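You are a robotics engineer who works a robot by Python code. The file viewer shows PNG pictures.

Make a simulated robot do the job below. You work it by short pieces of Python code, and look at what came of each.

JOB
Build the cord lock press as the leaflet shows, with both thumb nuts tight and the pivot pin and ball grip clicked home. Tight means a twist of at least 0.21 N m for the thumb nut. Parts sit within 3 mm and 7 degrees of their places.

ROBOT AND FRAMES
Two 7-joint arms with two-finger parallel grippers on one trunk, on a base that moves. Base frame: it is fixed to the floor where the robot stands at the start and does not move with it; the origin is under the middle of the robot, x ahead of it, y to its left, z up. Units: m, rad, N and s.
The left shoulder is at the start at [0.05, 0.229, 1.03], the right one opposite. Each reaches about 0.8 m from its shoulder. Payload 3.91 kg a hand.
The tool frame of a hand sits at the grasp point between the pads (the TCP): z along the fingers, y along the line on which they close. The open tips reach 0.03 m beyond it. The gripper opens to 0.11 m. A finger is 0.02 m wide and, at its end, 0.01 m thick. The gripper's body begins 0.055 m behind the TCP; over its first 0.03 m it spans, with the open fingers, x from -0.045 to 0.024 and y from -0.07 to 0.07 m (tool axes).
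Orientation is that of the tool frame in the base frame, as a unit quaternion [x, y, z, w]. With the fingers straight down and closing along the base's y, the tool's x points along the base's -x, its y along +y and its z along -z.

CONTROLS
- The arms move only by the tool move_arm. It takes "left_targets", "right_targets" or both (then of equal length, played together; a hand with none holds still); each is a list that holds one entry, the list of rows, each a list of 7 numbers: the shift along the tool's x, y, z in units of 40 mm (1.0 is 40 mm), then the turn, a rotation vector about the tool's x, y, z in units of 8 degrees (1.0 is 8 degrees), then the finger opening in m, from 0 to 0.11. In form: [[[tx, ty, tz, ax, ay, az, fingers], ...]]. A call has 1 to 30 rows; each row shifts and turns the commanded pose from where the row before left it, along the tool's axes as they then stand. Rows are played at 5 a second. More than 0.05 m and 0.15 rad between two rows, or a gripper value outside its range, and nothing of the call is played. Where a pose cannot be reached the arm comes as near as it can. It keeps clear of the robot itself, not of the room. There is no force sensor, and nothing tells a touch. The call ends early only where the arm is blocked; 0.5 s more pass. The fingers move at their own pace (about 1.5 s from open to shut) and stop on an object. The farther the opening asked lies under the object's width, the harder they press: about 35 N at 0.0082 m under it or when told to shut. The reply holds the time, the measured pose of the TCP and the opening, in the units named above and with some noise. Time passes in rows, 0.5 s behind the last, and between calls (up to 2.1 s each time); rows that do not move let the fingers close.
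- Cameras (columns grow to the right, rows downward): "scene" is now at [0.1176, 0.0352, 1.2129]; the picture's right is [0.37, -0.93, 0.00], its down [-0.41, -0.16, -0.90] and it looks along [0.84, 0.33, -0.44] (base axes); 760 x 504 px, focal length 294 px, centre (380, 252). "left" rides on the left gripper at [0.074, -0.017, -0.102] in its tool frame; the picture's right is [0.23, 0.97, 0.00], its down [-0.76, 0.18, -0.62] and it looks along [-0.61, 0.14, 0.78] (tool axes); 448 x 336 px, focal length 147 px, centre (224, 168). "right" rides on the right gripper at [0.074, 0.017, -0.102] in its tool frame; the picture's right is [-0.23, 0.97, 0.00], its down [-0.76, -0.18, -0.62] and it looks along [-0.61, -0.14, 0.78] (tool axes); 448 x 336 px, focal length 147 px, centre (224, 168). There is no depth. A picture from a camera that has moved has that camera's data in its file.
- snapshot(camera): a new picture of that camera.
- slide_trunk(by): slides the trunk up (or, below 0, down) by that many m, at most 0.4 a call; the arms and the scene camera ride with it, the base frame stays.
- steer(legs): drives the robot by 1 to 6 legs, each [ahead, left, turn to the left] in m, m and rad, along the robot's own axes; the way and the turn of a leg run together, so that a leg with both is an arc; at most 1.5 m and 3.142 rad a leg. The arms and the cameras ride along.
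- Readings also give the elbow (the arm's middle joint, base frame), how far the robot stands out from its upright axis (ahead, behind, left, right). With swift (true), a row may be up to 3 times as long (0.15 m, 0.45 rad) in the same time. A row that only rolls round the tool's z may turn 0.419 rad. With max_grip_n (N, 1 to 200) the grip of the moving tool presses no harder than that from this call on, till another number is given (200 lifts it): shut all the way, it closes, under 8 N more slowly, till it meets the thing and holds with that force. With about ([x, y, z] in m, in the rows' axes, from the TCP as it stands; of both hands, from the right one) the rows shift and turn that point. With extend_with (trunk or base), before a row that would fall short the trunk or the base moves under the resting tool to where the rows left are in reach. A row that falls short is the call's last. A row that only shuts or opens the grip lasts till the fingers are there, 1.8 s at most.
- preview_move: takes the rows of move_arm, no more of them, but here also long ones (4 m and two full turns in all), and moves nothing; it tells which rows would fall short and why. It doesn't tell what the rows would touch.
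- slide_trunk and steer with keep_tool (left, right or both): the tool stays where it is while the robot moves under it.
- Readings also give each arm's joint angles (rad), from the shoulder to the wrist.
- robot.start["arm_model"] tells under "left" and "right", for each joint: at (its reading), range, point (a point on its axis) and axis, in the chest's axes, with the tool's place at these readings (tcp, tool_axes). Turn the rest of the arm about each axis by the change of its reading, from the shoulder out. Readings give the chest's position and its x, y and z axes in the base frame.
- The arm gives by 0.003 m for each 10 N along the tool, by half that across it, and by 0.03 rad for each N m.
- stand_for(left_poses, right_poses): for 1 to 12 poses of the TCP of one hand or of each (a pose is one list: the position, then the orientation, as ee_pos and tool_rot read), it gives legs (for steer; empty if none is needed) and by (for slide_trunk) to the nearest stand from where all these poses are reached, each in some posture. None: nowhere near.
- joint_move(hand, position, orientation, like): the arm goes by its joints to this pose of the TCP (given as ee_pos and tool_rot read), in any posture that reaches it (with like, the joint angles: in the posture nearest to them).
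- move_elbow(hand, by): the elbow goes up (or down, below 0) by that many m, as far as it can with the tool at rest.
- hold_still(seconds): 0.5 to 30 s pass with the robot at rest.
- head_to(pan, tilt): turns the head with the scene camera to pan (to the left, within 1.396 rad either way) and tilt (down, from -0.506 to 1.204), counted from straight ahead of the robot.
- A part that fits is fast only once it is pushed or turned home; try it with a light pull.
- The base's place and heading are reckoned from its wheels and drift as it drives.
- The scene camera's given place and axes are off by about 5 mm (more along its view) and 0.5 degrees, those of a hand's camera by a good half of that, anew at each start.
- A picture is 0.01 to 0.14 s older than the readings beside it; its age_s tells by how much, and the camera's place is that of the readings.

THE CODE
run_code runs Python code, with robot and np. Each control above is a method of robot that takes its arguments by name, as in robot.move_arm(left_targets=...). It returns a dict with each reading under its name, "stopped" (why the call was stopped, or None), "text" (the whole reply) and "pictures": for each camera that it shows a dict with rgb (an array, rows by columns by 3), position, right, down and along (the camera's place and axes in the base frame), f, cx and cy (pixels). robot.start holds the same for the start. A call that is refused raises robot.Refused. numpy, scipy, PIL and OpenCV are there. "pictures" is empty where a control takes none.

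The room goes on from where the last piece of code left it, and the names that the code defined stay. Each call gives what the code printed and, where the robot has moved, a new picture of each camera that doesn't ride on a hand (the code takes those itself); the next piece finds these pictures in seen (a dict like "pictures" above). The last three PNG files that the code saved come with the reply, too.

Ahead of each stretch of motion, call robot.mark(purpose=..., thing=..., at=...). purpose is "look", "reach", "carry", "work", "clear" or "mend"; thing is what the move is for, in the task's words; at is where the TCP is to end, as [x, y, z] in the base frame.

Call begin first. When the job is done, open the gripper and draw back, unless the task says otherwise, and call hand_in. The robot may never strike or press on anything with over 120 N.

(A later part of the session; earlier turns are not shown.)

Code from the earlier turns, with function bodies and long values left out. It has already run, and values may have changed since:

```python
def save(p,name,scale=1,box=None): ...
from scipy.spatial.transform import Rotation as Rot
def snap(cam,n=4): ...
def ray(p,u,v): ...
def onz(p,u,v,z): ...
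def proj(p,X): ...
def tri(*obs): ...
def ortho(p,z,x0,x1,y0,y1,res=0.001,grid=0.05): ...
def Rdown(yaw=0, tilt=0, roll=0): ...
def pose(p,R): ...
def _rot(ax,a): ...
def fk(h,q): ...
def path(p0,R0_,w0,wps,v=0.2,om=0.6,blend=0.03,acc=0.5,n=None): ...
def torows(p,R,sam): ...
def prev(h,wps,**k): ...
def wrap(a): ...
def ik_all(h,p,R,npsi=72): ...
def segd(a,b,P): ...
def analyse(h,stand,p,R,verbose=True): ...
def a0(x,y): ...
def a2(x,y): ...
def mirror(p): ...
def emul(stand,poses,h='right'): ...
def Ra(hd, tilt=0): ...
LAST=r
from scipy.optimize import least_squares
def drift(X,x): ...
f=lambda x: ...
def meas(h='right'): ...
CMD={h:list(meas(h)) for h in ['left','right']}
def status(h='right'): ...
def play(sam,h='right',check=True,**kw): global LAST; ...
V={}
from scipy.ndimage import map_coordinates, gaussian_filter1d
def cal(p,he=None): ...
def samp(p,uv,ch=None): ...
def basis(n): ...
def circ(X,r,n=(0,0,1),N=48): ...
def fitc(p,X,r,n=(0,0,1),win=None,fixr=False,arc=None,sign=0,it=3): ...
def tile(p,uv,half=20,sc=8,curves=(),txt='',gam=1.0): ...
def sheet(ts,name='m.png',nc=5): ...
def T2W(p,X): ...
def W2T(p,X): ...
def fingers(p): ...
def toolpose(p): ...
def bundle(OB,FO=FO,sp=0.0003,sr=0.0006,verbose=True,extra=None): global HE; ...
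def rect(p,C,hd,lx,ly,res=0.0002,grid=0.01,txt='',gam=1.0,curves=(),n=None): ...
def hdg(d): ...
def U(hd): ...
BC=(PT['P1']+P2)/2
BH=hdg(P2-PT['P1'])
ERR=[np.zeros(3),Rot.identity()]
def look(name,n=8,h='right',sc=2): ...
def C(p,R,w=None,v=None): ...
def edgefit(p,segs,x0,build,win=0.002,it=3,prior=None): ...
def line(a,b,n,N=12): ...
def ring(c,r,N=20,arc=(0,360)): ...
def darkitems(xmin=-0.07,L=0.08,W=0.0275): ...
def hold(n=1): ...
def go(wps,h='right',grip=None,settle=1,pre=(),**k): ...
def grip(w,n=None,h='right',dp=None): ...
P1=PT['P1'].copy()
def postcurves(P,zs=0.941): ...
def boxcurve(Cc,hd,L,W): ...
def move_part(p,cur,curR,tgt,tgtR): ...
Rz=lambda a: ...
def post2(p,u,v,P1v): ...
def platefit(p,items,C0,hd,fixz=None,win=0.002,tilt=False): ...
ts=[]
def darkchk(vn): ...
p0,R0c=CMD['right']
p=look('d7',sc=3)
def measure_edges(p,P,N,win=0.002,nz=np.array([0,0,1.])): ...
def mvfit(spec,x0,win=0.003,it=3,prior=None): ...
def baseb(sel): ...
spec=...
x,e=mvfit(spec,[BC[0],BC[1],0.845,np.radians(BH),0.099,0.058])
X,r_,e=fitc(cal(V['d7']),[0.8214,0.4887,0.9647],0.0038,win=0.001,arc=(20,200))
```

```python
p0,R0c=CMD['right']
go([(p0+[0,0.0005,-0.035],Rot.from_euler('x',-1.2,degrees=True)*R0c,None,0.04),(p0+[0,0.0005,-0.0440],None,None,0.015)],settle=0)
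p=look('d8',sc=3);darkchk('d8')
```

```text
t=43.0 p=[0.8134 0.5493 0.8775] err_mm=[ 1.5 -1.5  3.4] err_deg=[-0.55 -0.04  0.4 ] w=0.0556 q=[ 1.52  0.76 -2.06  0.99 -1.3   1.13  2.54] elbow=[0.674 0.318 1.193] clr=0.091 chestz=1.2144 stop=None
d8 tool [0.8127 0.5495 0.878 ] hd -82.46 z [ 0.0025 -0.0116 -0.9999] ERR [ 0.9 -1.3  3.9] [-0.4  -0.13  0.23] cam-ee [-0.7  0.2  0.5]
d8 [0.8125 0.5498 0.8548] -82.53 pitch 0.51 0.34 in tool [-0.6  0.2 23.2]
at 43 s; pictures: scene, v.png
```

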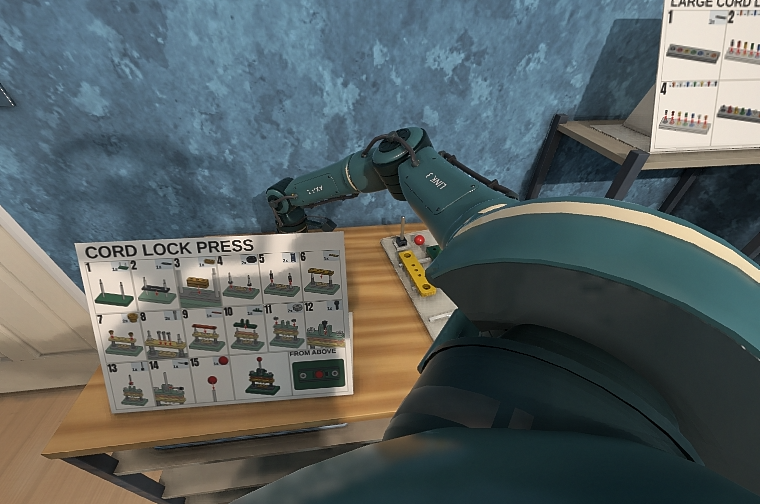

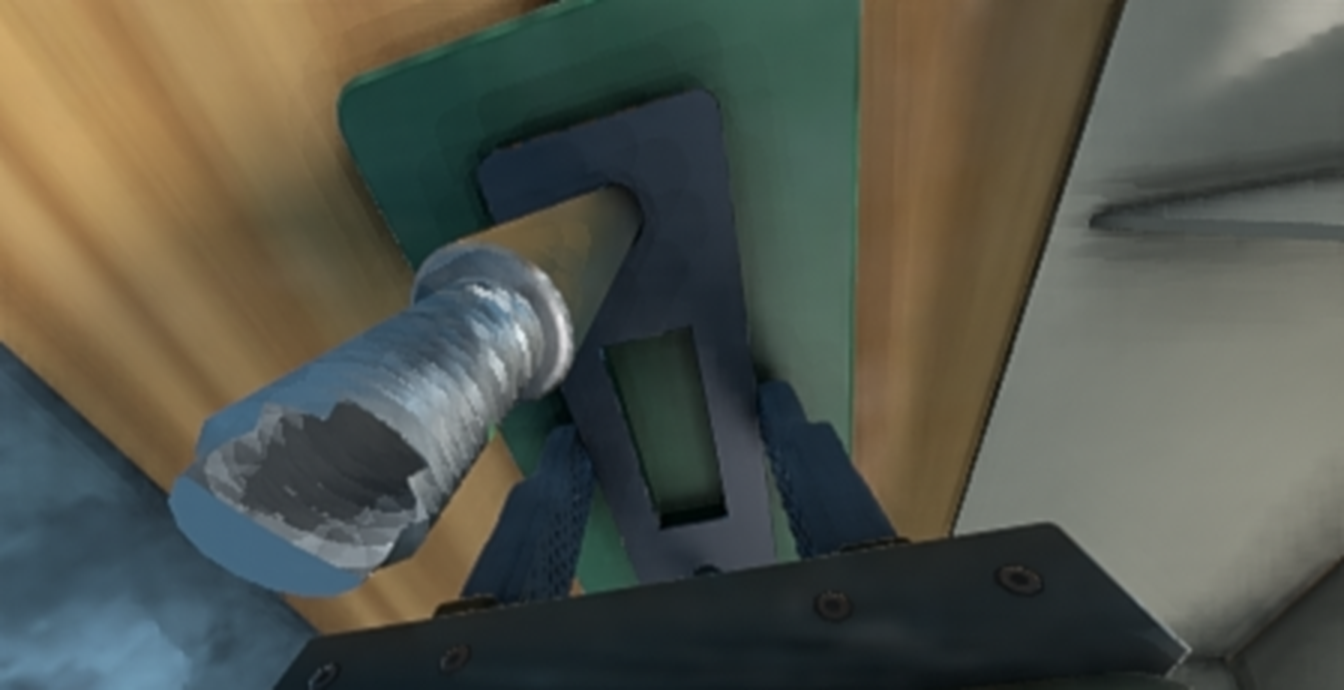

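```python
robot.mark(purpose='clear',thing='holder plate',at=[0.813,0.55,1.0])
grip(0.068,dp=[0,0,-0.001])
p=look('d9',sc=0);darkchk('d9')
sheet([rect(cal(V['t1']),[0.93,0.09,0.85],0,0.11,0.08,0.0002,0.01,txt='t1 z=.85')])
```

```text
t=43.9 p=[0.8137 0.5491 0.8741] err_mm=[ 1.8 -1.7  1. ] err_deg=[-0.14 -0.1   0.31] w=0.0678 q=[ 1.52  0.76 -2.06  0.99 -1.3   1.12  2.54] elbow=[0.672 0.316 1.191] clr=0.088 chestz=1.2144 stop=None
d9 tool [0.8126 0.5495 0.8764] hd -82.42 z [ 0.0019 -0.0039 -1.    ] ERR [ 0.7 -1.3  3.3] [ 0.04 -0.1   0.28] cam-ee [-1.1  0.4  2.3]
d9 [0.8123 0.5499 0.8537] -82.54 pitch -0.54 0.29 in tool [-0.5  0.3 22.7]
at 44 s; pictures: scene, m.png
```

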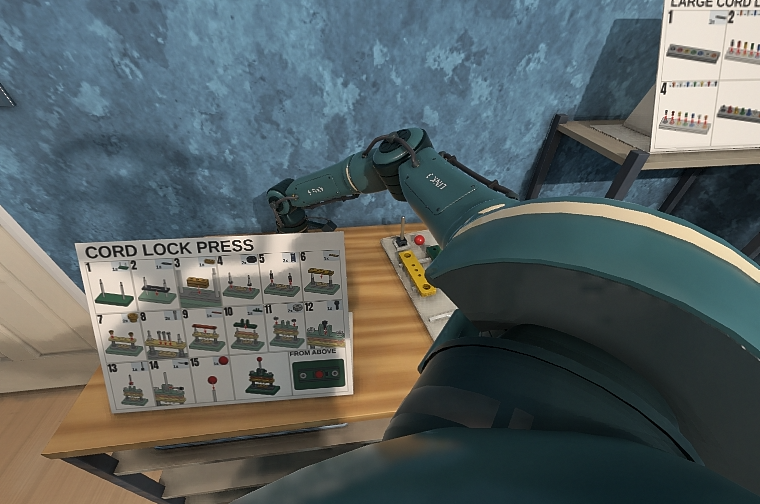

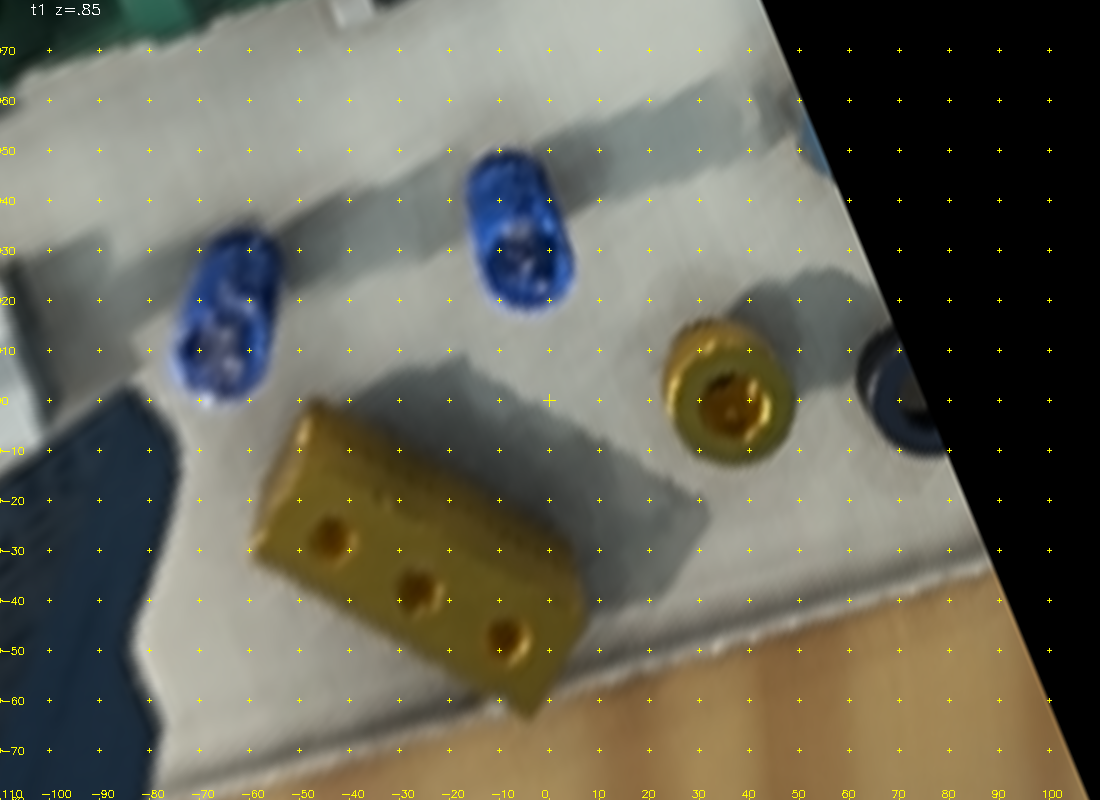

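```python
WIN=np.array([0.8124,0.5499,0.853]);WH=-82.53
robot.mark(purpose='reach',thing='brass die block',at=[0.904,0.052,0.868])
p0,R0c=CMD['right'];ERR[0]=np.array([0.0012,-0.0008,0.002]);ERR[1]=Rot.from_rotvec(np.radians([-0.25,-0.1,0.2]))
go([([p0[0],p0[1],1.025],Ra(-82.5),0.06,0.12),([0.84,0.38,1.02],Ra(-65),0.055),C([0.9,0.07,0.96],Ra(-30),0.05),C([0.904,0.052,0.905],Ra(-29),0.048,0.08)],blend=0.035,settle=2)
p=look('e1',sc=3)
```

```text
t=49.3 p=[0.905  0.0522 0.9048] err_mm=[ 2.2 -0.6  1.8] err_deg=[-0.11 -0.02  0.24] w=0.0481 q=[ 1.83  1.59 -2.42  0.74 -1.11  1.18  0.49] elbow=[0.627 0.071 1.202] clr=0.374 chestz=1.2146 stop=None
e1 tool [0.9035 0.0529 0.9062] hd -29.07 z [ 7.0e-04  3.1e-03 -1.0e+00] ERR [0.7 0.1 3.2] [-0.07 -0.14  0.12] cam-ee [-1.5  0.7  1.4]
at 49 s; pictures: scene, v.png
```

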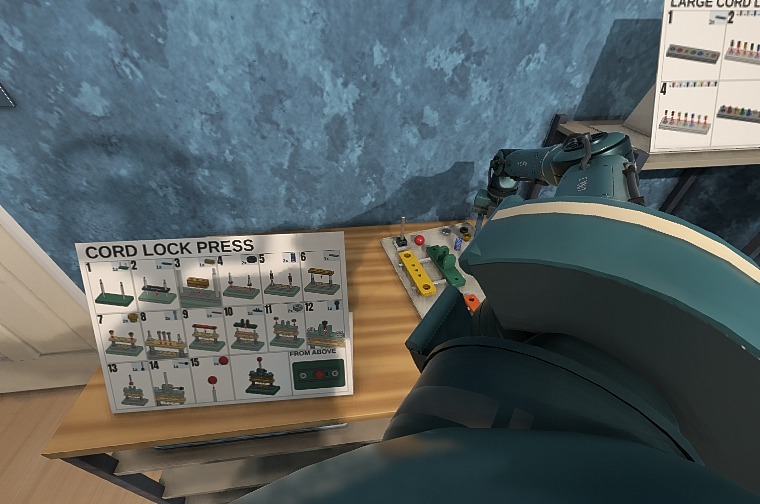

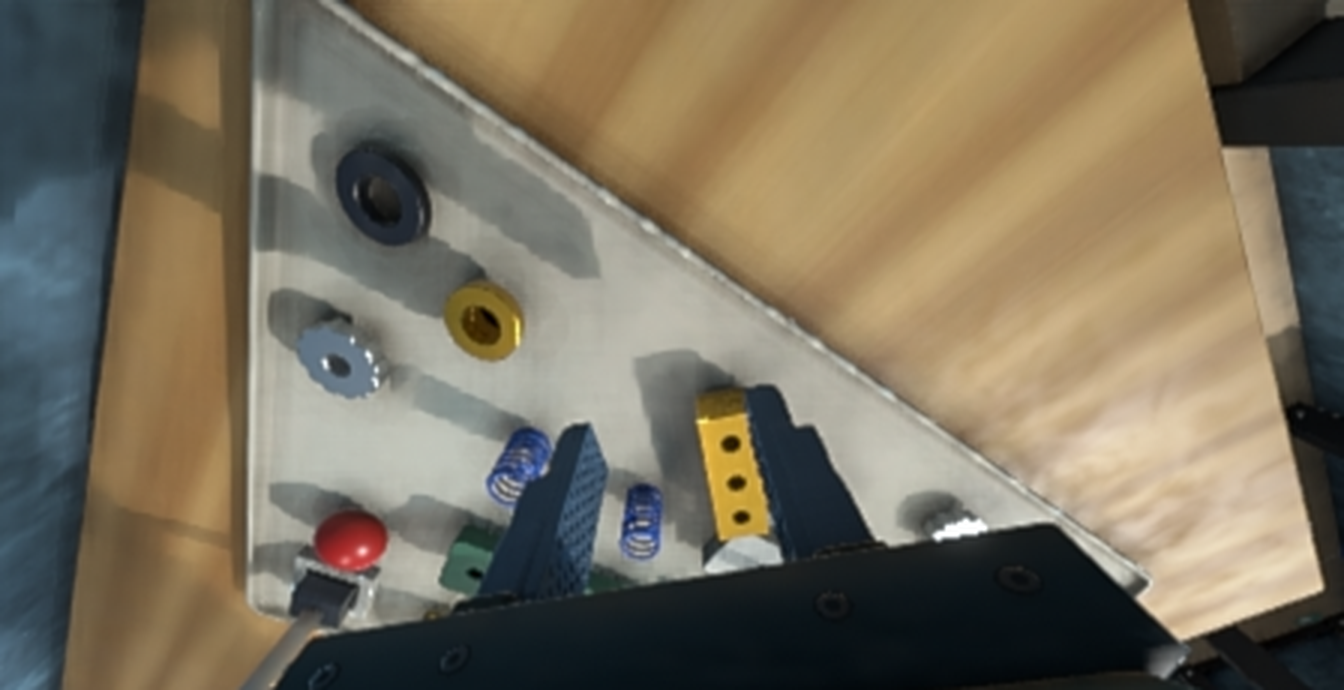

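```python
p=cal(V['e1'])
print([onz(p,u/3,v/3,0.85).round(4) for u,v in [(731,443),(736,483),(741,517)]],proj(p,[0.904,0.052,0.85]))
sheet([rect(p,[0.93,0.09,0.85],0,0.11,0.08,0.0002,0.01,txt='e1 z=.85')])
```

```text
[array([0.8728, 0.0484, 0.85  ]), array([0.8555, 0.0588, 0.85  ]), array([0.8385, 0.0687, 0.85  ])] [224.26286087 131.61248138]
at 49 s; pictures: m.png
```

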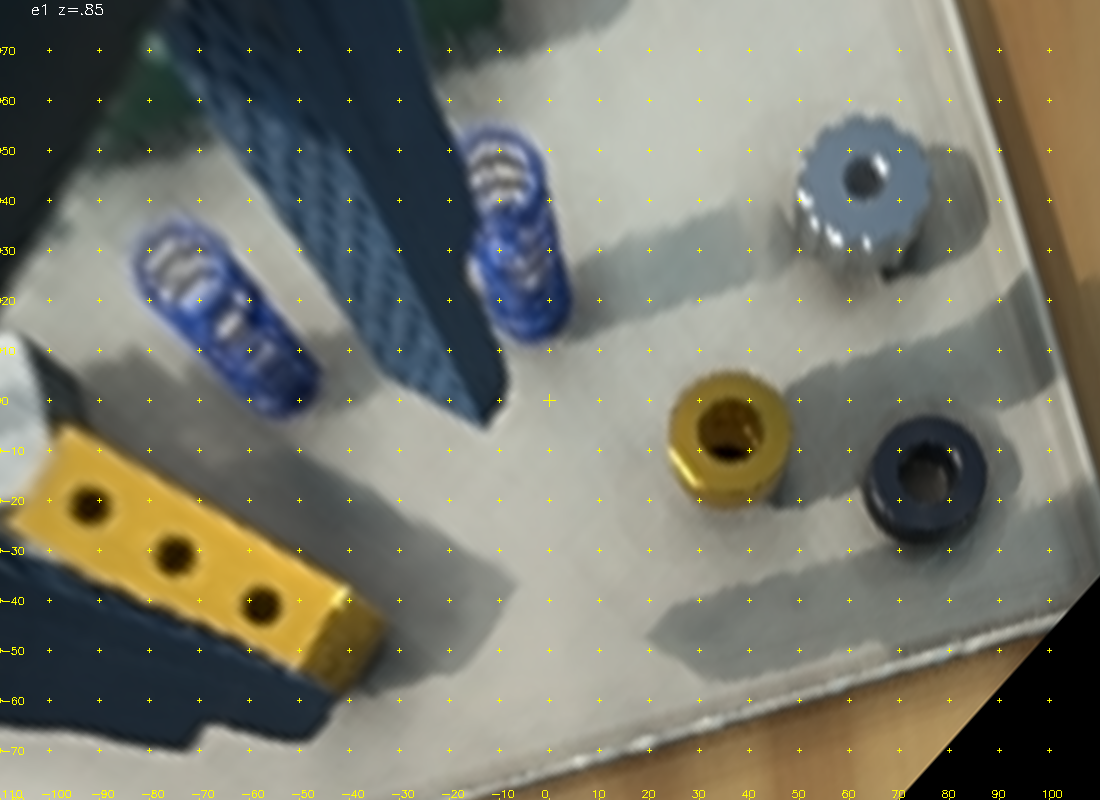

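```python
robot.mark(purpose='reach',thing='brass die block',at=[0.8555,0.0588,0.868])
go([C([0.862,0.0575,0.903],Ra(-30.3),0.038),C([0.8555,0.0588,0.893],Ra(-30.5),0.037,0.05)],v=0.08,settle=2)
p=look('e2',sc=3)
hs=[fitc(p,np.array([0.8555,0.0588,0.85])+U(-30.5)*d,0.004,win=0.002) for d in (-0.02,0,0.02)]
print([(h[0].round(4),round(h[1]*1000,1)) for h in hs],np.linalg.norm(hs[0][0]-hs[2][0]),hdg(hs[2][0]-hs[0][0]))
sheet([rect(p,hs[1][0],hdg(hs[2][0]-hs[0][0]),0.07,0.06,0.00013,0.01,txt='e2 z=.85')])
```

```text
t=51.1 p=[0.8552 0.0557 0.8914] err_mm=[ 0.4 -3.   1.6] err_deg=[-0.26  0.03  0.13] w=0.0369 q=[ 1.76  1.82 -2.17  1.1  -1.42  1.18  0.73] elbow=[0.58  0.022 1.193] clr=0.396 chestz=1.2157 stop=None
e2 tool [0.8567 0.0561 0.8913] hd -30.48 z [-0.0017 -0.0017 -1.    ] ERR [ 2.  -2.6  1.5] [-0.17 -0.04  0.15] cam-ee [ 1.5  0.4 -0.1]
[(array([0.8403, 0.0675, 0.85  ]), np.float64(3.9)), (array([0.8572, 0.0577, 0.85  ]), np.float64(4.0)), (array([0.8743, 0.0478, 0.85  ]), np.float64(4.1))] 0.03926135244076486 -30.133838535940722
at 51 s; pictures: scene, v.png, m.png
```

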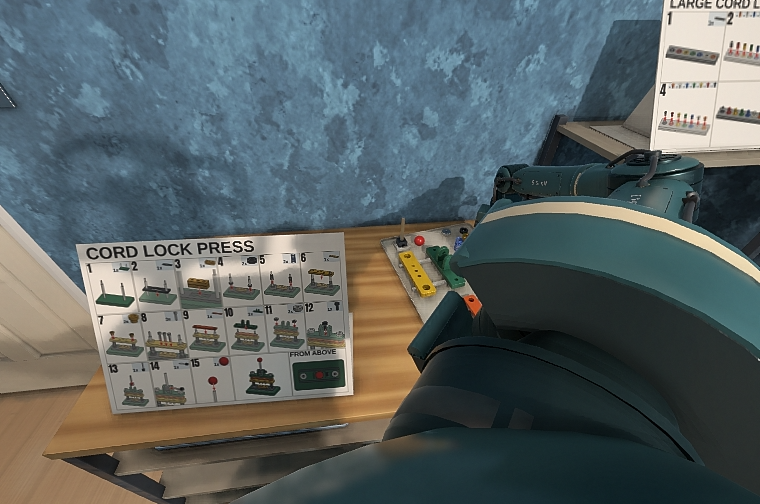

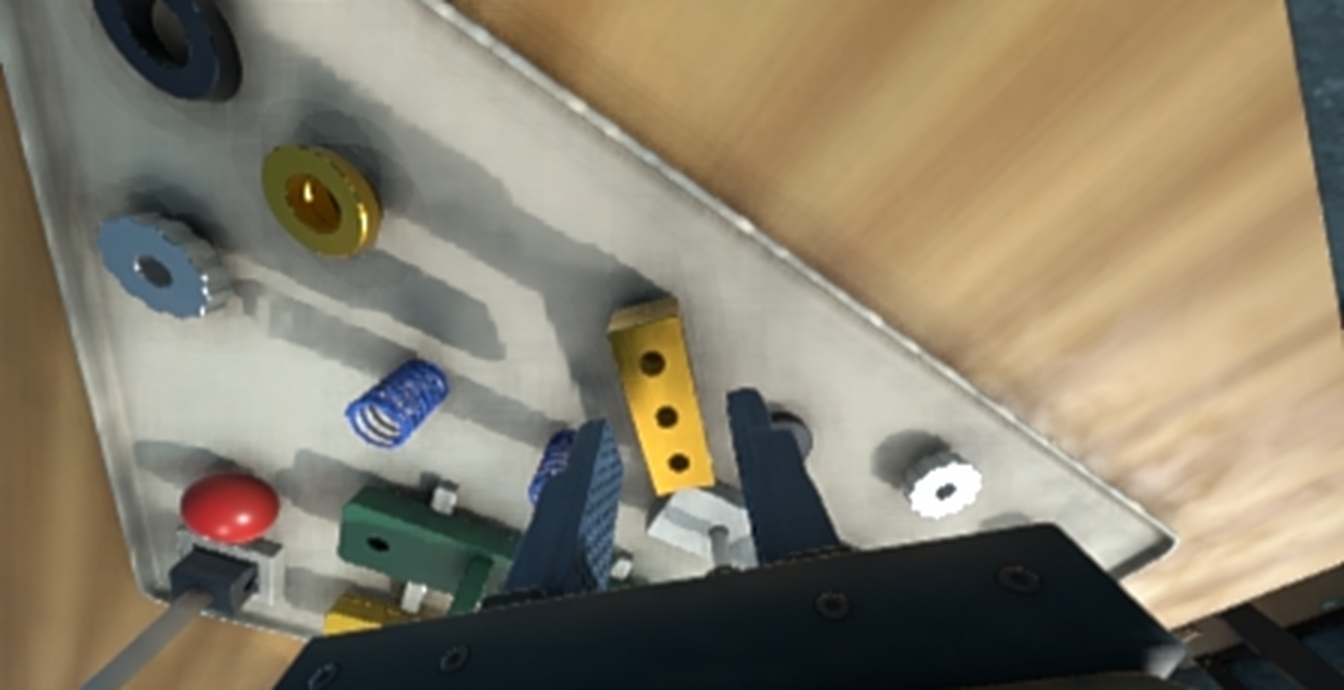

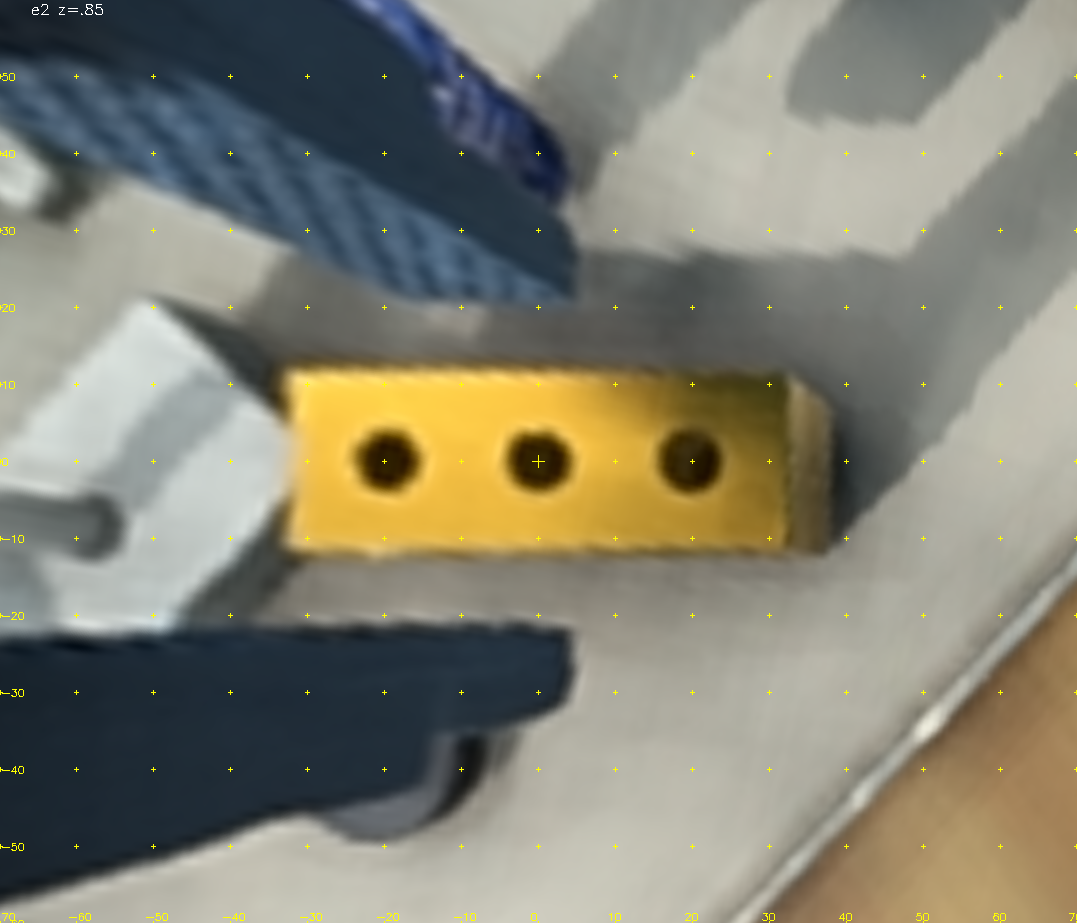

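```python
def dieitems(L=0.0332,W=0.012):
    return [ring([d,0,0],0.0041,16) for d in (-0.02,0,0.02)]
c,h,t,e,_=platefit(p,dieitems(),[0.856,0.058,0.8474],-30.2,win=0.0015);print(c,h,e)
for vn in ['e1']:
    print(platefit(cal(V[vn]),dieitems(),[0.856,0.058,0.8474],-30.2,win=0.0015)[:4])
ERR[0]=np.array([0.0016,-0.0016,0.002])
go([C([c[0],c[1],0.8675],Ra(h),0.036,0.04)],settle=0)
grip(0.012)
robot.mark(purpose='carry',thing='brass die block into the window of the holder plate',at=[0.8124,0.5499,0.885])
p0=CMD['right'][0]
if LAST['right_width']>0.02:
    ERR[0]=np.array([0.0012,-0.001,0.0025]);ERR[1]=Rot.from_rotvec(np.radians([-0.4,-0.05,0.3]))
    go([(p0+[0,0,0.075],None,None,0.12),([0.84,0.3,1.02],Ra(-60)),([0.82,0.46,1.03],Ra(-78)),C([WIN[0],WIN[1],1.03],Ra(WH)),C([WIN[0],WIN[1],0.93],Ra(WH),None,0.12),C([WIN[0],WIN[1],0.905],Ra(WH),None,0.05)],blend=0.03,settle=2)
    p=look('e3',sc=3)
```

```text
[0.8562555  0.05861355 0.84714077] -30.222943541628794 0.1347104086112065
(array([0.85271501, 0.05987445, 0.84558128]), np.float64(-30.30032449051244), np.float64(1.49537933784132e-08), np.float64(0.12239965932260456))
t=52.2 p=[0.8568 0.0592 0.8667] err_mm=[ 2.1 -1.   1.2] err_deg=[-0.22  0.21 -0.12] w=0.0369 q=[ 1.75  1.76 -2.3   1.06 -1.32  1.08  0.7 ] elbow=[0.591 0.033 1.193] clr=0.389 chestz=1.2157 stop=None
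t=53.0 p=[0.857  0.0593 0.8668] err_mm=[ 2.3 -0.9  1.3] err_deg=[-0.36  0.13 -0.12] w=0.0236 q=[ 1.75  1.76 -2.3   1.06 -1.32  1.08  0.7 ] elbow=[0.591 0.033 1.193] clr=0.389 chestz=1.2157 stop=None
t=58.6 p=[0.8106 0.5506 0.9049] err_mm=[-0.6 -0.3  2.4] err_deg=[-0.07 -0.19 -0.04] w=0.0236 q=[ 1.42  0.84 -1.73  1.07 -1.53  1.28  2.6 ] elbow=[0.677 0.293 1.179] clr=0.096 chestz=1.2149 stop=None
e3 tool [0.812  0.5497 0.9056] hd -82.90 z [ 0.0042  0.006  -1.    ] ERR [ 0.8 -1.2  3.1] [-0.06 -0.29 -0.07] cam-ee [ 1.4 -0.9  0.7]
at 59 s; pictures: scene, v.png
```

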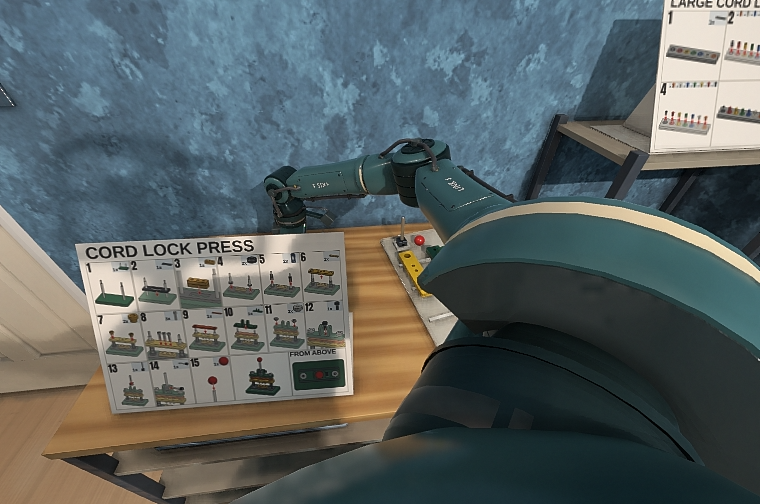

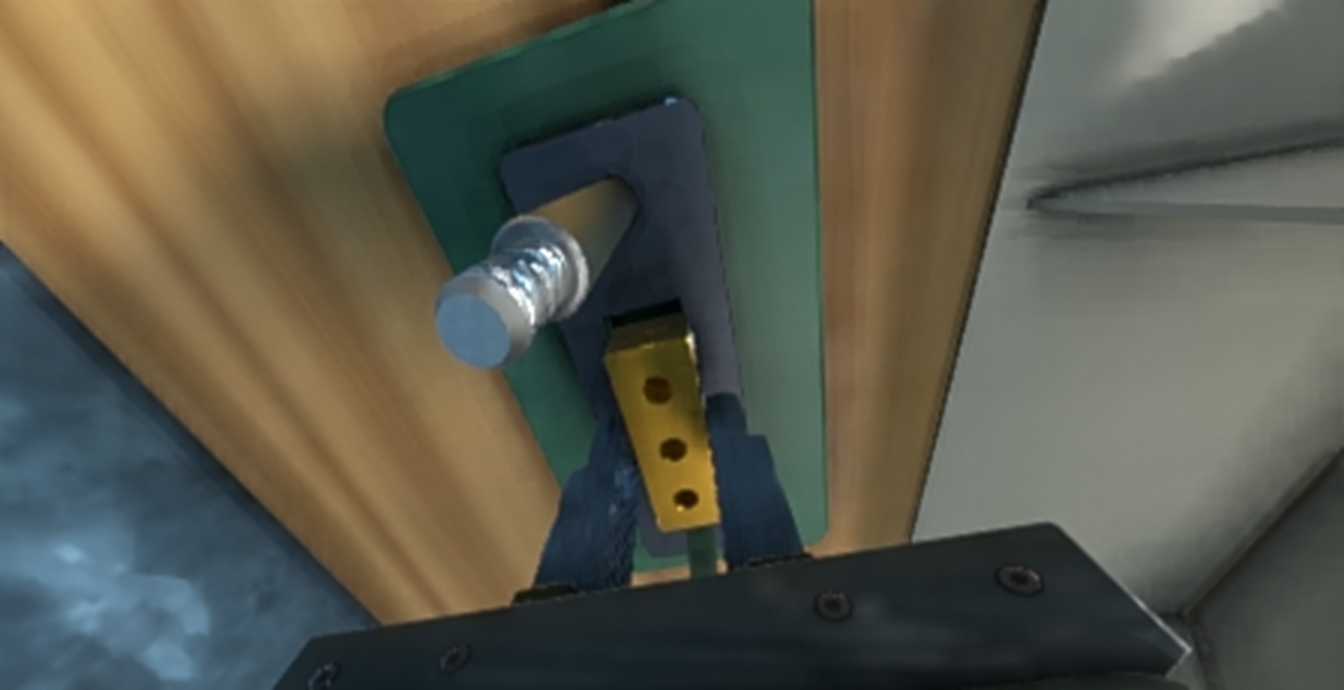

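```python
def diechk(vn):
    p=cal(V[vn])
    c,h,t,e,_=platefit(p,dieitems(),T2W(p,[-0.001,0,0.021]),hdg(p['tR'].apply([1,0,0])),win=0.002,tilt=False);print('die',c.round(4),round(h,2),round(e,2),'tool',(W2T(p,c)*1000).round(1))
    it=[line([0.02,0.0278,0],[0.07,0.0278,0],[0,1,0],14),line([0.01,-0.0278,0],[0.07,-0.0278,0],[0,-1,0],20),line([0.0797,-0.02,0],[0.0797,0.02,0],[1,0,0]),line([0.034,-0.01,0],[0.034,0.01,0],[1,0,0],8)]
    c2,h2,t,e,pts=platefit(p,it[1:],WIN,WH,fixz=0.853,win=0.0015);print('plate',c2.round(4),round(h2,2),round(e,2))
    return c,h,c2,h2
c,h,c2,h2=diechk('e3');p=cal(V['e3'])
X,r_,e=fitc(p,[0.8214,0.4887,0.9647],0.003,win=0.001);print('stud',X,r_,e)
sheet([rect(p,c2,h2,0.09,0.04,0.00015,txt='plate plane',gam=0.6,curves=[boxcurve(c2,h2,0.034,0.0126),boxcurve(c2,h2,0.0797,0.0278),boxcurve(c,h,0.033,0.012),boxcurve(c-[0,0,0.022],h,0.033,0.012)]),rect(p,c,h,0.09,0.03,0.00015,txt='die top',gam=0.6)],nc=1)
```

```text
die [0.8115 0.5506 0.886 ] -82.72 0.17 tool [-0.8  0.5 19.6]
plate [0.8144 0.5499 0.853 ] -82.68 0.34
stud [0.82148323 0.48807999 0.9647    ] 0.0038943728965377985 0.18035051018894438
at 59 s; pictures: m.png
```

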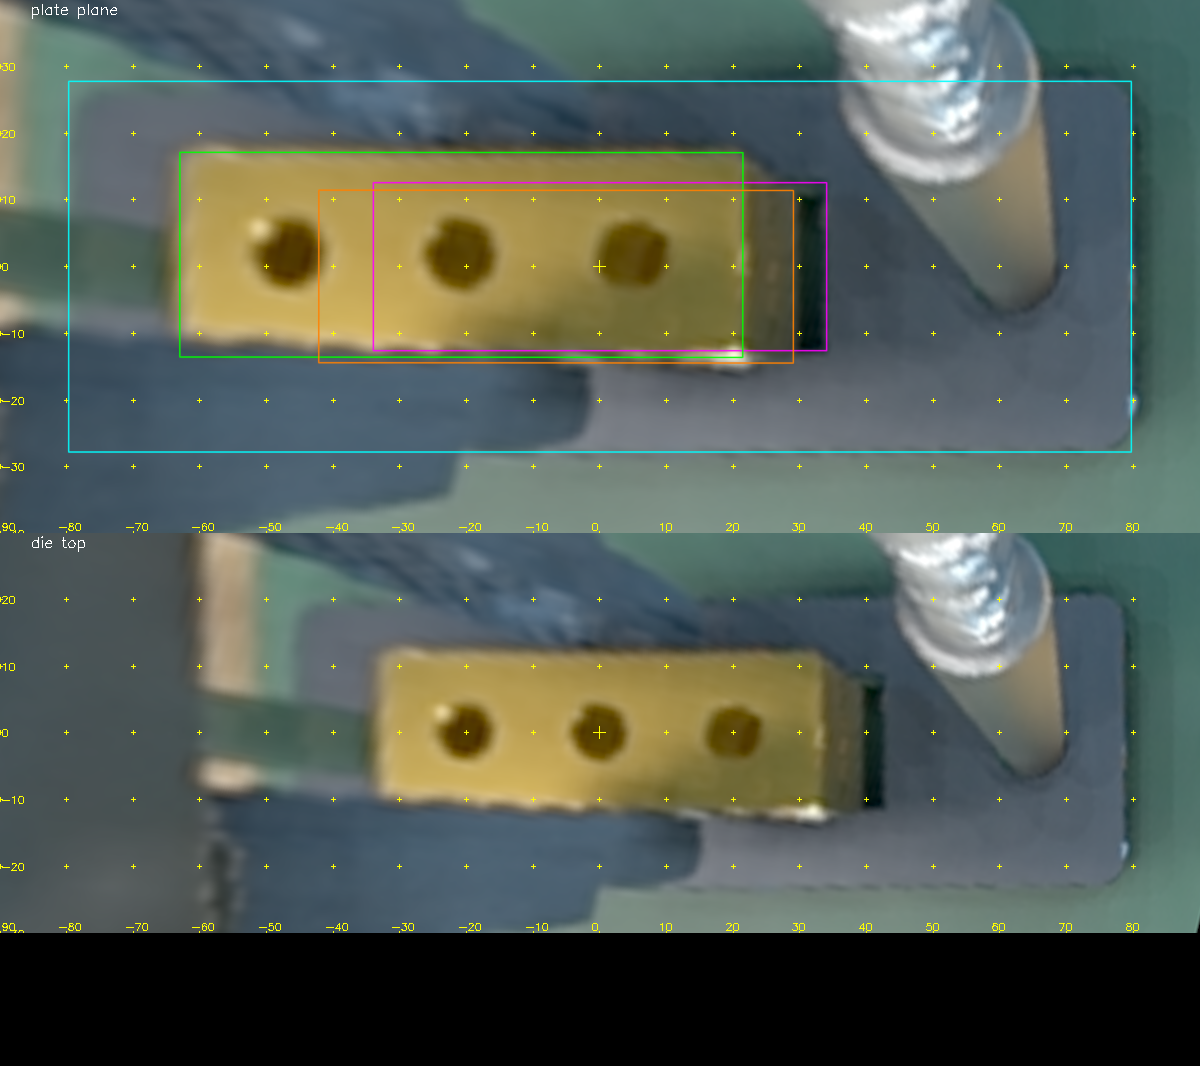

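```python
def nudge(dp,dyaw=0,v=0.02,settle=2,w=None,rot=None):
    p0,R=CMD['right'];R2=Rz(dyaw)*R
    if rot is not None: R2=Rot.from_rotvec(np.radians(rot))*R2
    return go([(p0+np.array(dp),R2,w,v)],settle=settle)
nudge([0.0025,-0.0007,-0.008],0.1,rot=[-0.25,0.2,0])
p=look('e4',sc=0)
c,h,c2,h2=diechk('e4');print('shift',(c2-c)*1000,h2-h)
sheet([rect(p,c2,h2,0.09,0.04,0.00015,txt='plate plane',gam=0.6,curves=[boxcurve(c2,h2,0.034,0.0126),boxcurve(c2,h2,0.0797,0.0278),boxcurve(c,h,0.033,0.012),boxcurve(c-[0,0,0.022],h,0.033,0.012)]),rect(p,c2,h2,0.09,0.04,0.00015,txt='plate plane',gam=0.6)],nc=1)
```

```text
t=59.6 p=[0.8143 0.5486 0.8952] err_mm=[ 0.6 -1.6  0.7] err_deg=[-0.26  0.15 -0.14] w=0.0236 q=[ 1.4   0.82 -1.73  1.03 -1.52  1.28  2.57] elbow=[0.678 0.298 1.175] clr=0.094 chestz=1.2149 stop=None
e4 tool [0.814 0.548 0.896] hd -82.88 z [-0.0078 -0.0032 -1.    ] ERR [ 0.3 -2.2  1.5] [-0.33  0.19 -0.15] cam-ee [-0.3 -0.6  0.8]
die [0.8133 0.5489 0.876 ] -82.65 0.19 tool [-1.   0.4 20. ]
plate [0.8137 0.5497 0.853 ] -82.38 0.18
shift [  0.39089222   0.85534002 -23.02313978] 0.2710025308373645
at 60 s; pictures: scene, m.png
```

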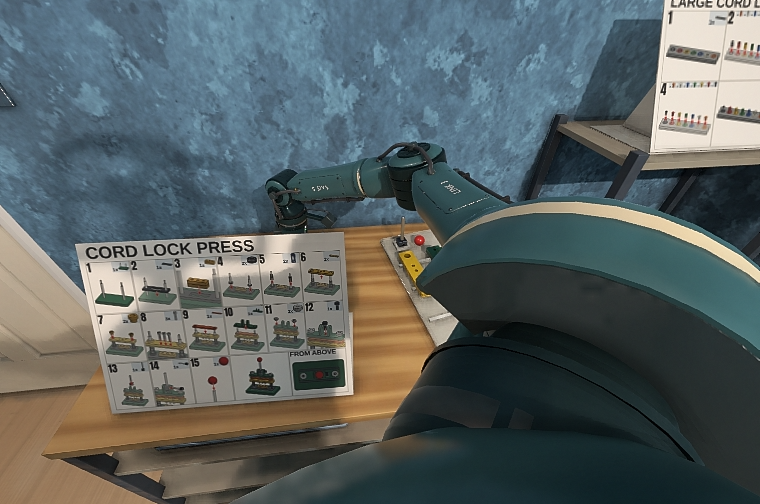

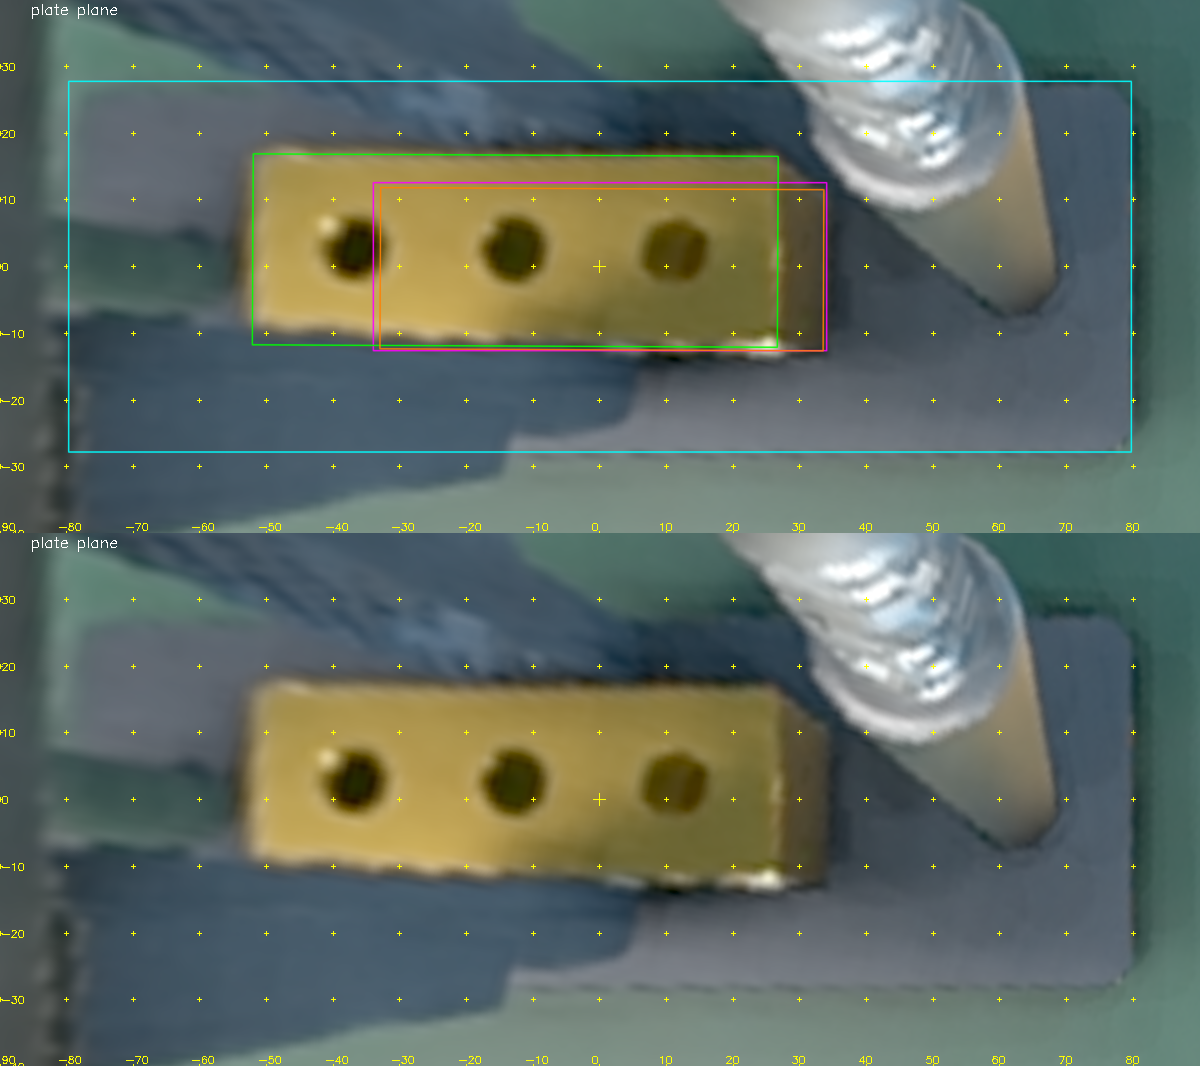

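```python
p0,R=CMD['right']
go([(p0+[0.0002,0.0009,0],Rz(0.2)*R,None,0.01),(p0+[0.0002,0.0009,-0.006],None,None,0.01)],blend=0.0005,settle=1)
p=look('e5',sc=0)
c,h,c2,h2=diechk('e5');print('shift',(c2-c)*1000,h2-h)
sheet([rect(p,c2,h2,0.09,0.04,0.00015,txt='plate plane',gam=0.6)],nc=1)
```

```text
t=60.7 p=[0.8143 0.5509 0.8948] err_mm=[ 0.4 -0.2  6.3] err_deg=[-0.28  0.47  0.4 ] w=0.0236 q=[ 1.4   0.81 -1.72  1.   -1.51  1.27  2.55] elbow=[0.673 0.299 1.171] clr=0.090 chestz=1.2146 stop=None
e5 tool [0.8156 0.5507 0.8949] hd -82.18 z [-7.9e-03 -8.0e-04 -1.0e+00] ERR [ 1.7 -0.4  6.4] [-0.19  0.2   0.36] cam-ee [ 1.3 -0.2  0.1]
die [0.8149 0.5514 0.8752] -81.86 0.18 tool [-0.8  0.5 19.7]
plate [0.8142 0.5511 0.853 ] -82.37 0.18
shift [ -0.64555133  -0.30751095 -22.21636298] -0.5047286570398626
at 61 s; pictures: scene, m.png
```

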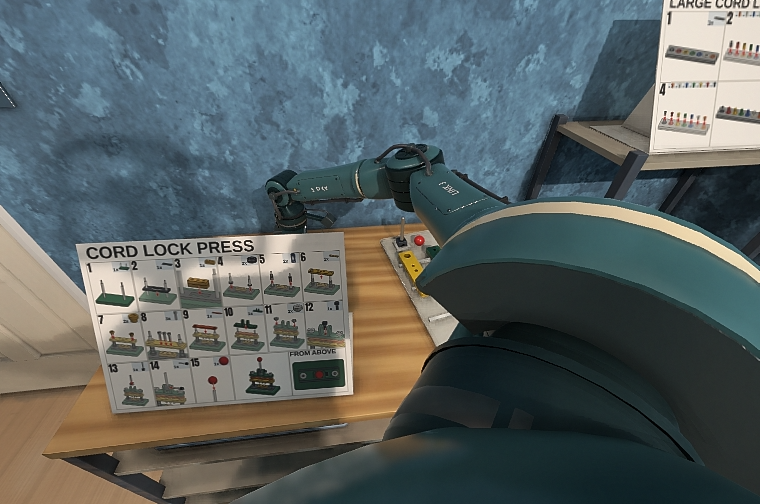

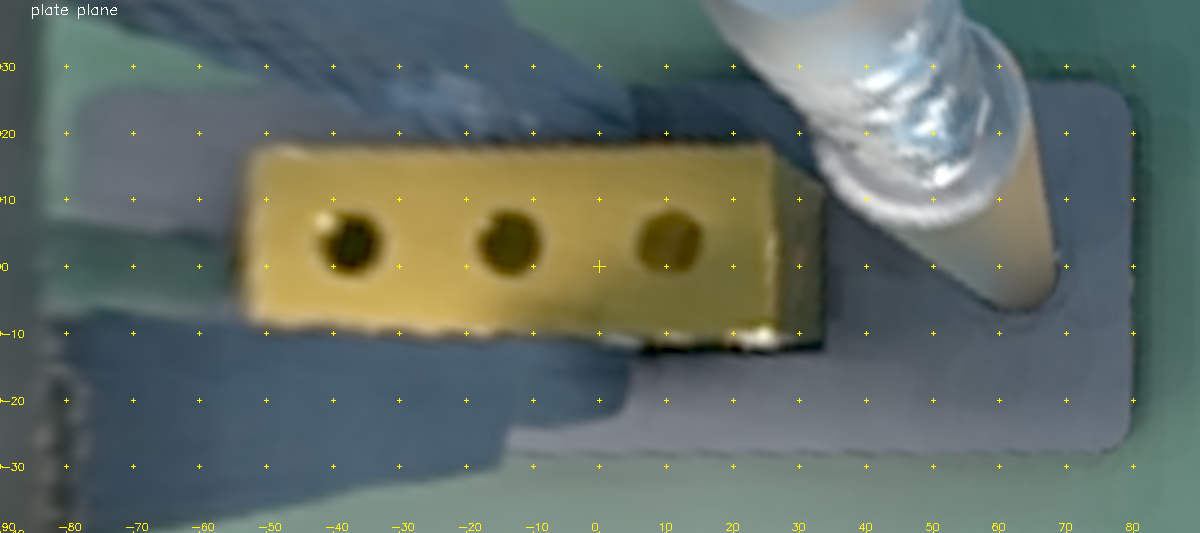

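```python
p0,R=CMD['right']
go([(p0+[-0.0003,-0.0001,0.0038],Rz(-0.2)*R,None,0.015),(p0+[-0.0011,-0.0004,0.0035],Rz(-0.55)*R,None,0.004),(p0+[-0.0011,-0.0004,0.001],None,None,0.008)],blend=0.0003,settle=1)
p=look('e6',sc=0)
c,h,c2,h2=diechk('e6');print('shift',(c2-c)*1000,h2-h)
sheet([rect(p,c2,h2,0.09,0.04,0.00015,txt='plate plane',gam=0.6)],nc=1)
```

```text
t=62.2 p=[0.8137 0.5491 0.8915] err_mm=[ 0.9 -1.6  2. ] err_deg=[-0.16 -0.09  0.38] w=0.0236 q=[ 1.39  0.82 -1.73  1.03 -1.52  1.26  2.58] elbow=[0.674 0.3   1.172] clr=0.089 chestz=1.2152 stop=None
e6 tool [0.8135 0.548  0.8918] hd -82.81 z [-1.1e-03 -1.0e-04 -1.0e+00] ERR [ 0.7 -2.7  2.3] [-0.16 -0.19  0.27] cam-ee [-0.2 -1.1  0.3]
die [0.8129 0.5488 0.872 ] -82.58 0.18 tool [-0.8  0.5 19.7]
plate [0.8128 0.5491 0.853 ] -82.32 0.25
shift [ -0.11065592   0.30932219 -19.03998839] 0.26011728992277483
at 62 s; pictures: scene, m.png
```

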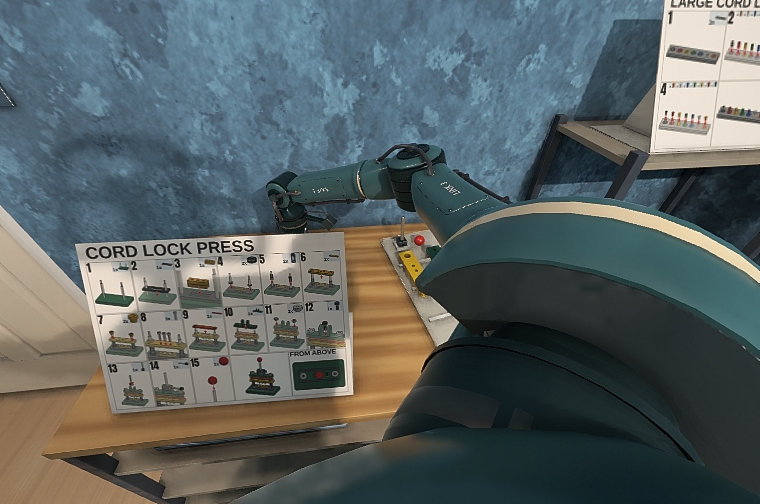

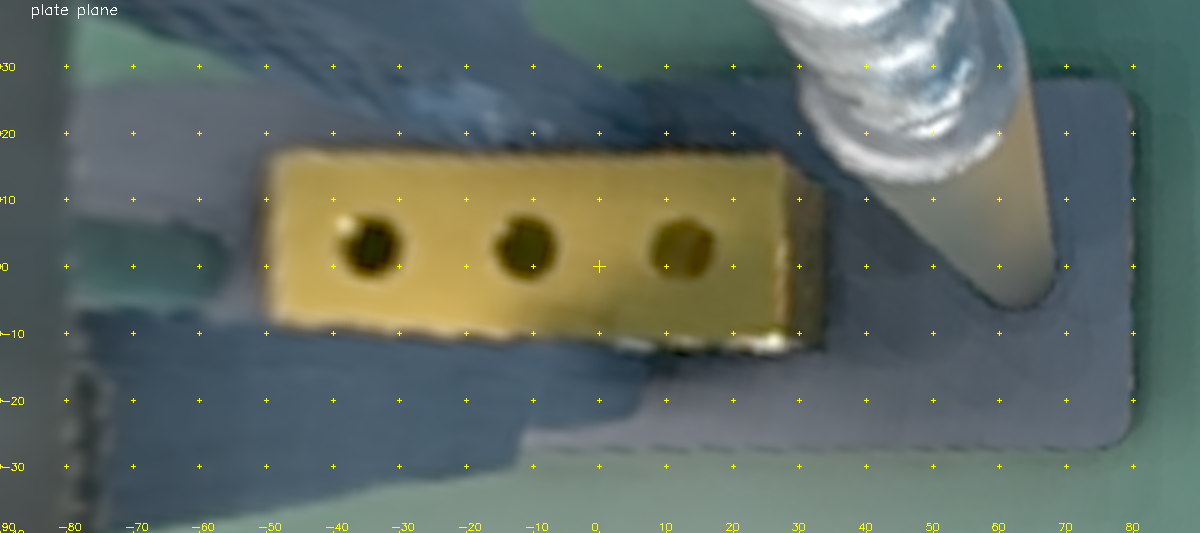

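```python
nudge([0,0.0003,-0.0065],0,v=0.012,settle=1)
p=look('e7',sc=0)
c,h,c2,h2=diechk('e7');print('shift',(c2-c)*1000,h2-h)
sheet([rect(p,c2,h2,0.09,0.04,0.00015,txt='plate plane',gam=0.6)],nc=1)
```

```text
t=63.1 p=[0.8131 0.5489 0.8858] err_mm=[ 0.3 -2.1  2.8] err_deg=[-0.16 -0.09  0.38] w=0.0236 q=[ 1.38  0.81 -1.73  1.01 -1.52  1.25  2.57] elbow=[0.673 0.3   1.172] clr=0.087 chestz=1.2153 stop=None
e7 tool [0.8131 0.5507 0.8863] hd -82.71 z [-4.0e-04 -2.3e-03 -1.0e+00] ERR [ 0.3 -0.3  3.3] [-0.29 -0.23  0.37] cam-ee [-0.   1.8  0.5]
die [0.8125 0.5514 0.8666] -82.58 0.18 tool [-0.8  0.5 19.7]
plate [0.8124 0.5505 0.853 ] -82.29 0.26
shift [ -0.1063871   -0.96818302 -13.590418  ] 0.2824162452116923
at 63 s; pictures: scene, m.png
```

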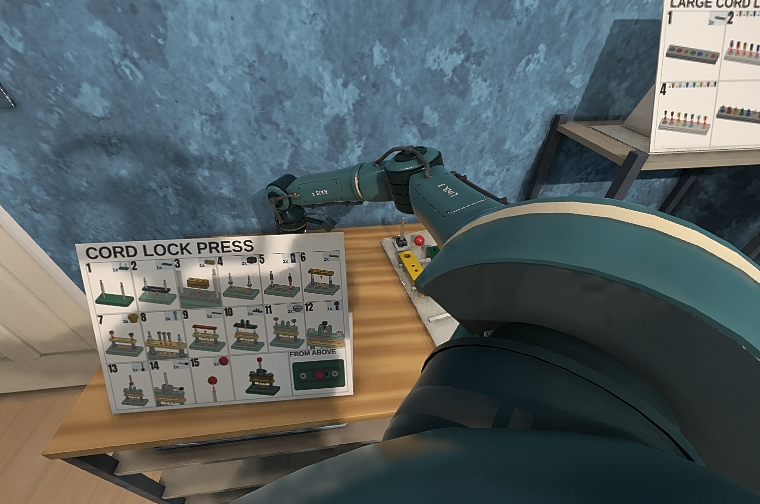

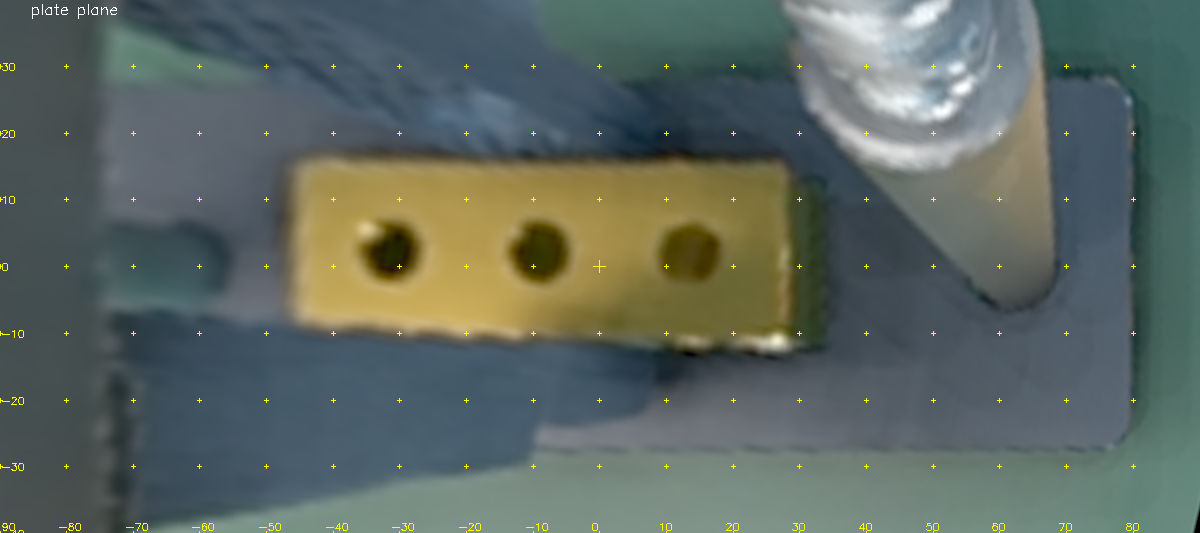

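```python
robot.mark(purpose='clear',thing='brass die block',at=[0.813,0.55,1.02])
grip(0.038)
robot.mark(purpose='reach',thing='first spacer ring',at=[0.809,0.04,0.859])
E0=[np.array([0.0012,-0.001,0.002]),Rot.from_rotvec(np.radians([-0.25,-0.08,0.2]))]
def C0(p,R,w=None,v=None):
    x=(np.array(p,float)-E0[0],E0[1].inv()*R,w);return x+(v,) if v else x
p0,R=CMD['right']
go([([p0[0],p0[1],1.025],R,None,0.15),([0.825,0.38,1.02],Ra(-75)),C0([0.81,0.07,0.97],Ra(-62)),C0([0.809,0.04,0.92],Ra(-60),0.038,0.08)],blend=0.035,settle=2)
p=look('r1',sc=3)
```

```text
t=63.8 p=[0.8124 0.552  0.8845] err_mm=[-0.4  1.   1.5] err_deg=[-0.08 -0.16  0.21] w=0.0375 q=[ 1.38  0.81 -1.73  1.   -1.52  1.25  2.57] elbow=[0.673 0.304 1.165] clr=0.084 chestz=1.2152 stop=None
t=68.9 p=[0.8096 0.0392 0.9202] err_mm=[ 1.8 -1.8  2.2] err_deg=[-0.25 -0.08  0.04] w=0.0375 q=[ 1.69  2.03 -1.95  1.36 -1.57  1.3   1.31] elbow=[ 0.526 -0.02   1.191] clr=0.413 chestz=1.2136 stop=None
r1 tool [0.8106 0.0393 0.922 ] hd -60.21 z [ 0.0013  0.0016 -1.    ] ERR [ 2.8 -1.7  4. ] [-0.16 -0.15 -0.01] cam-ee [1.  0.1 1.8]
at 69 s; pictures: scene, v.png
```

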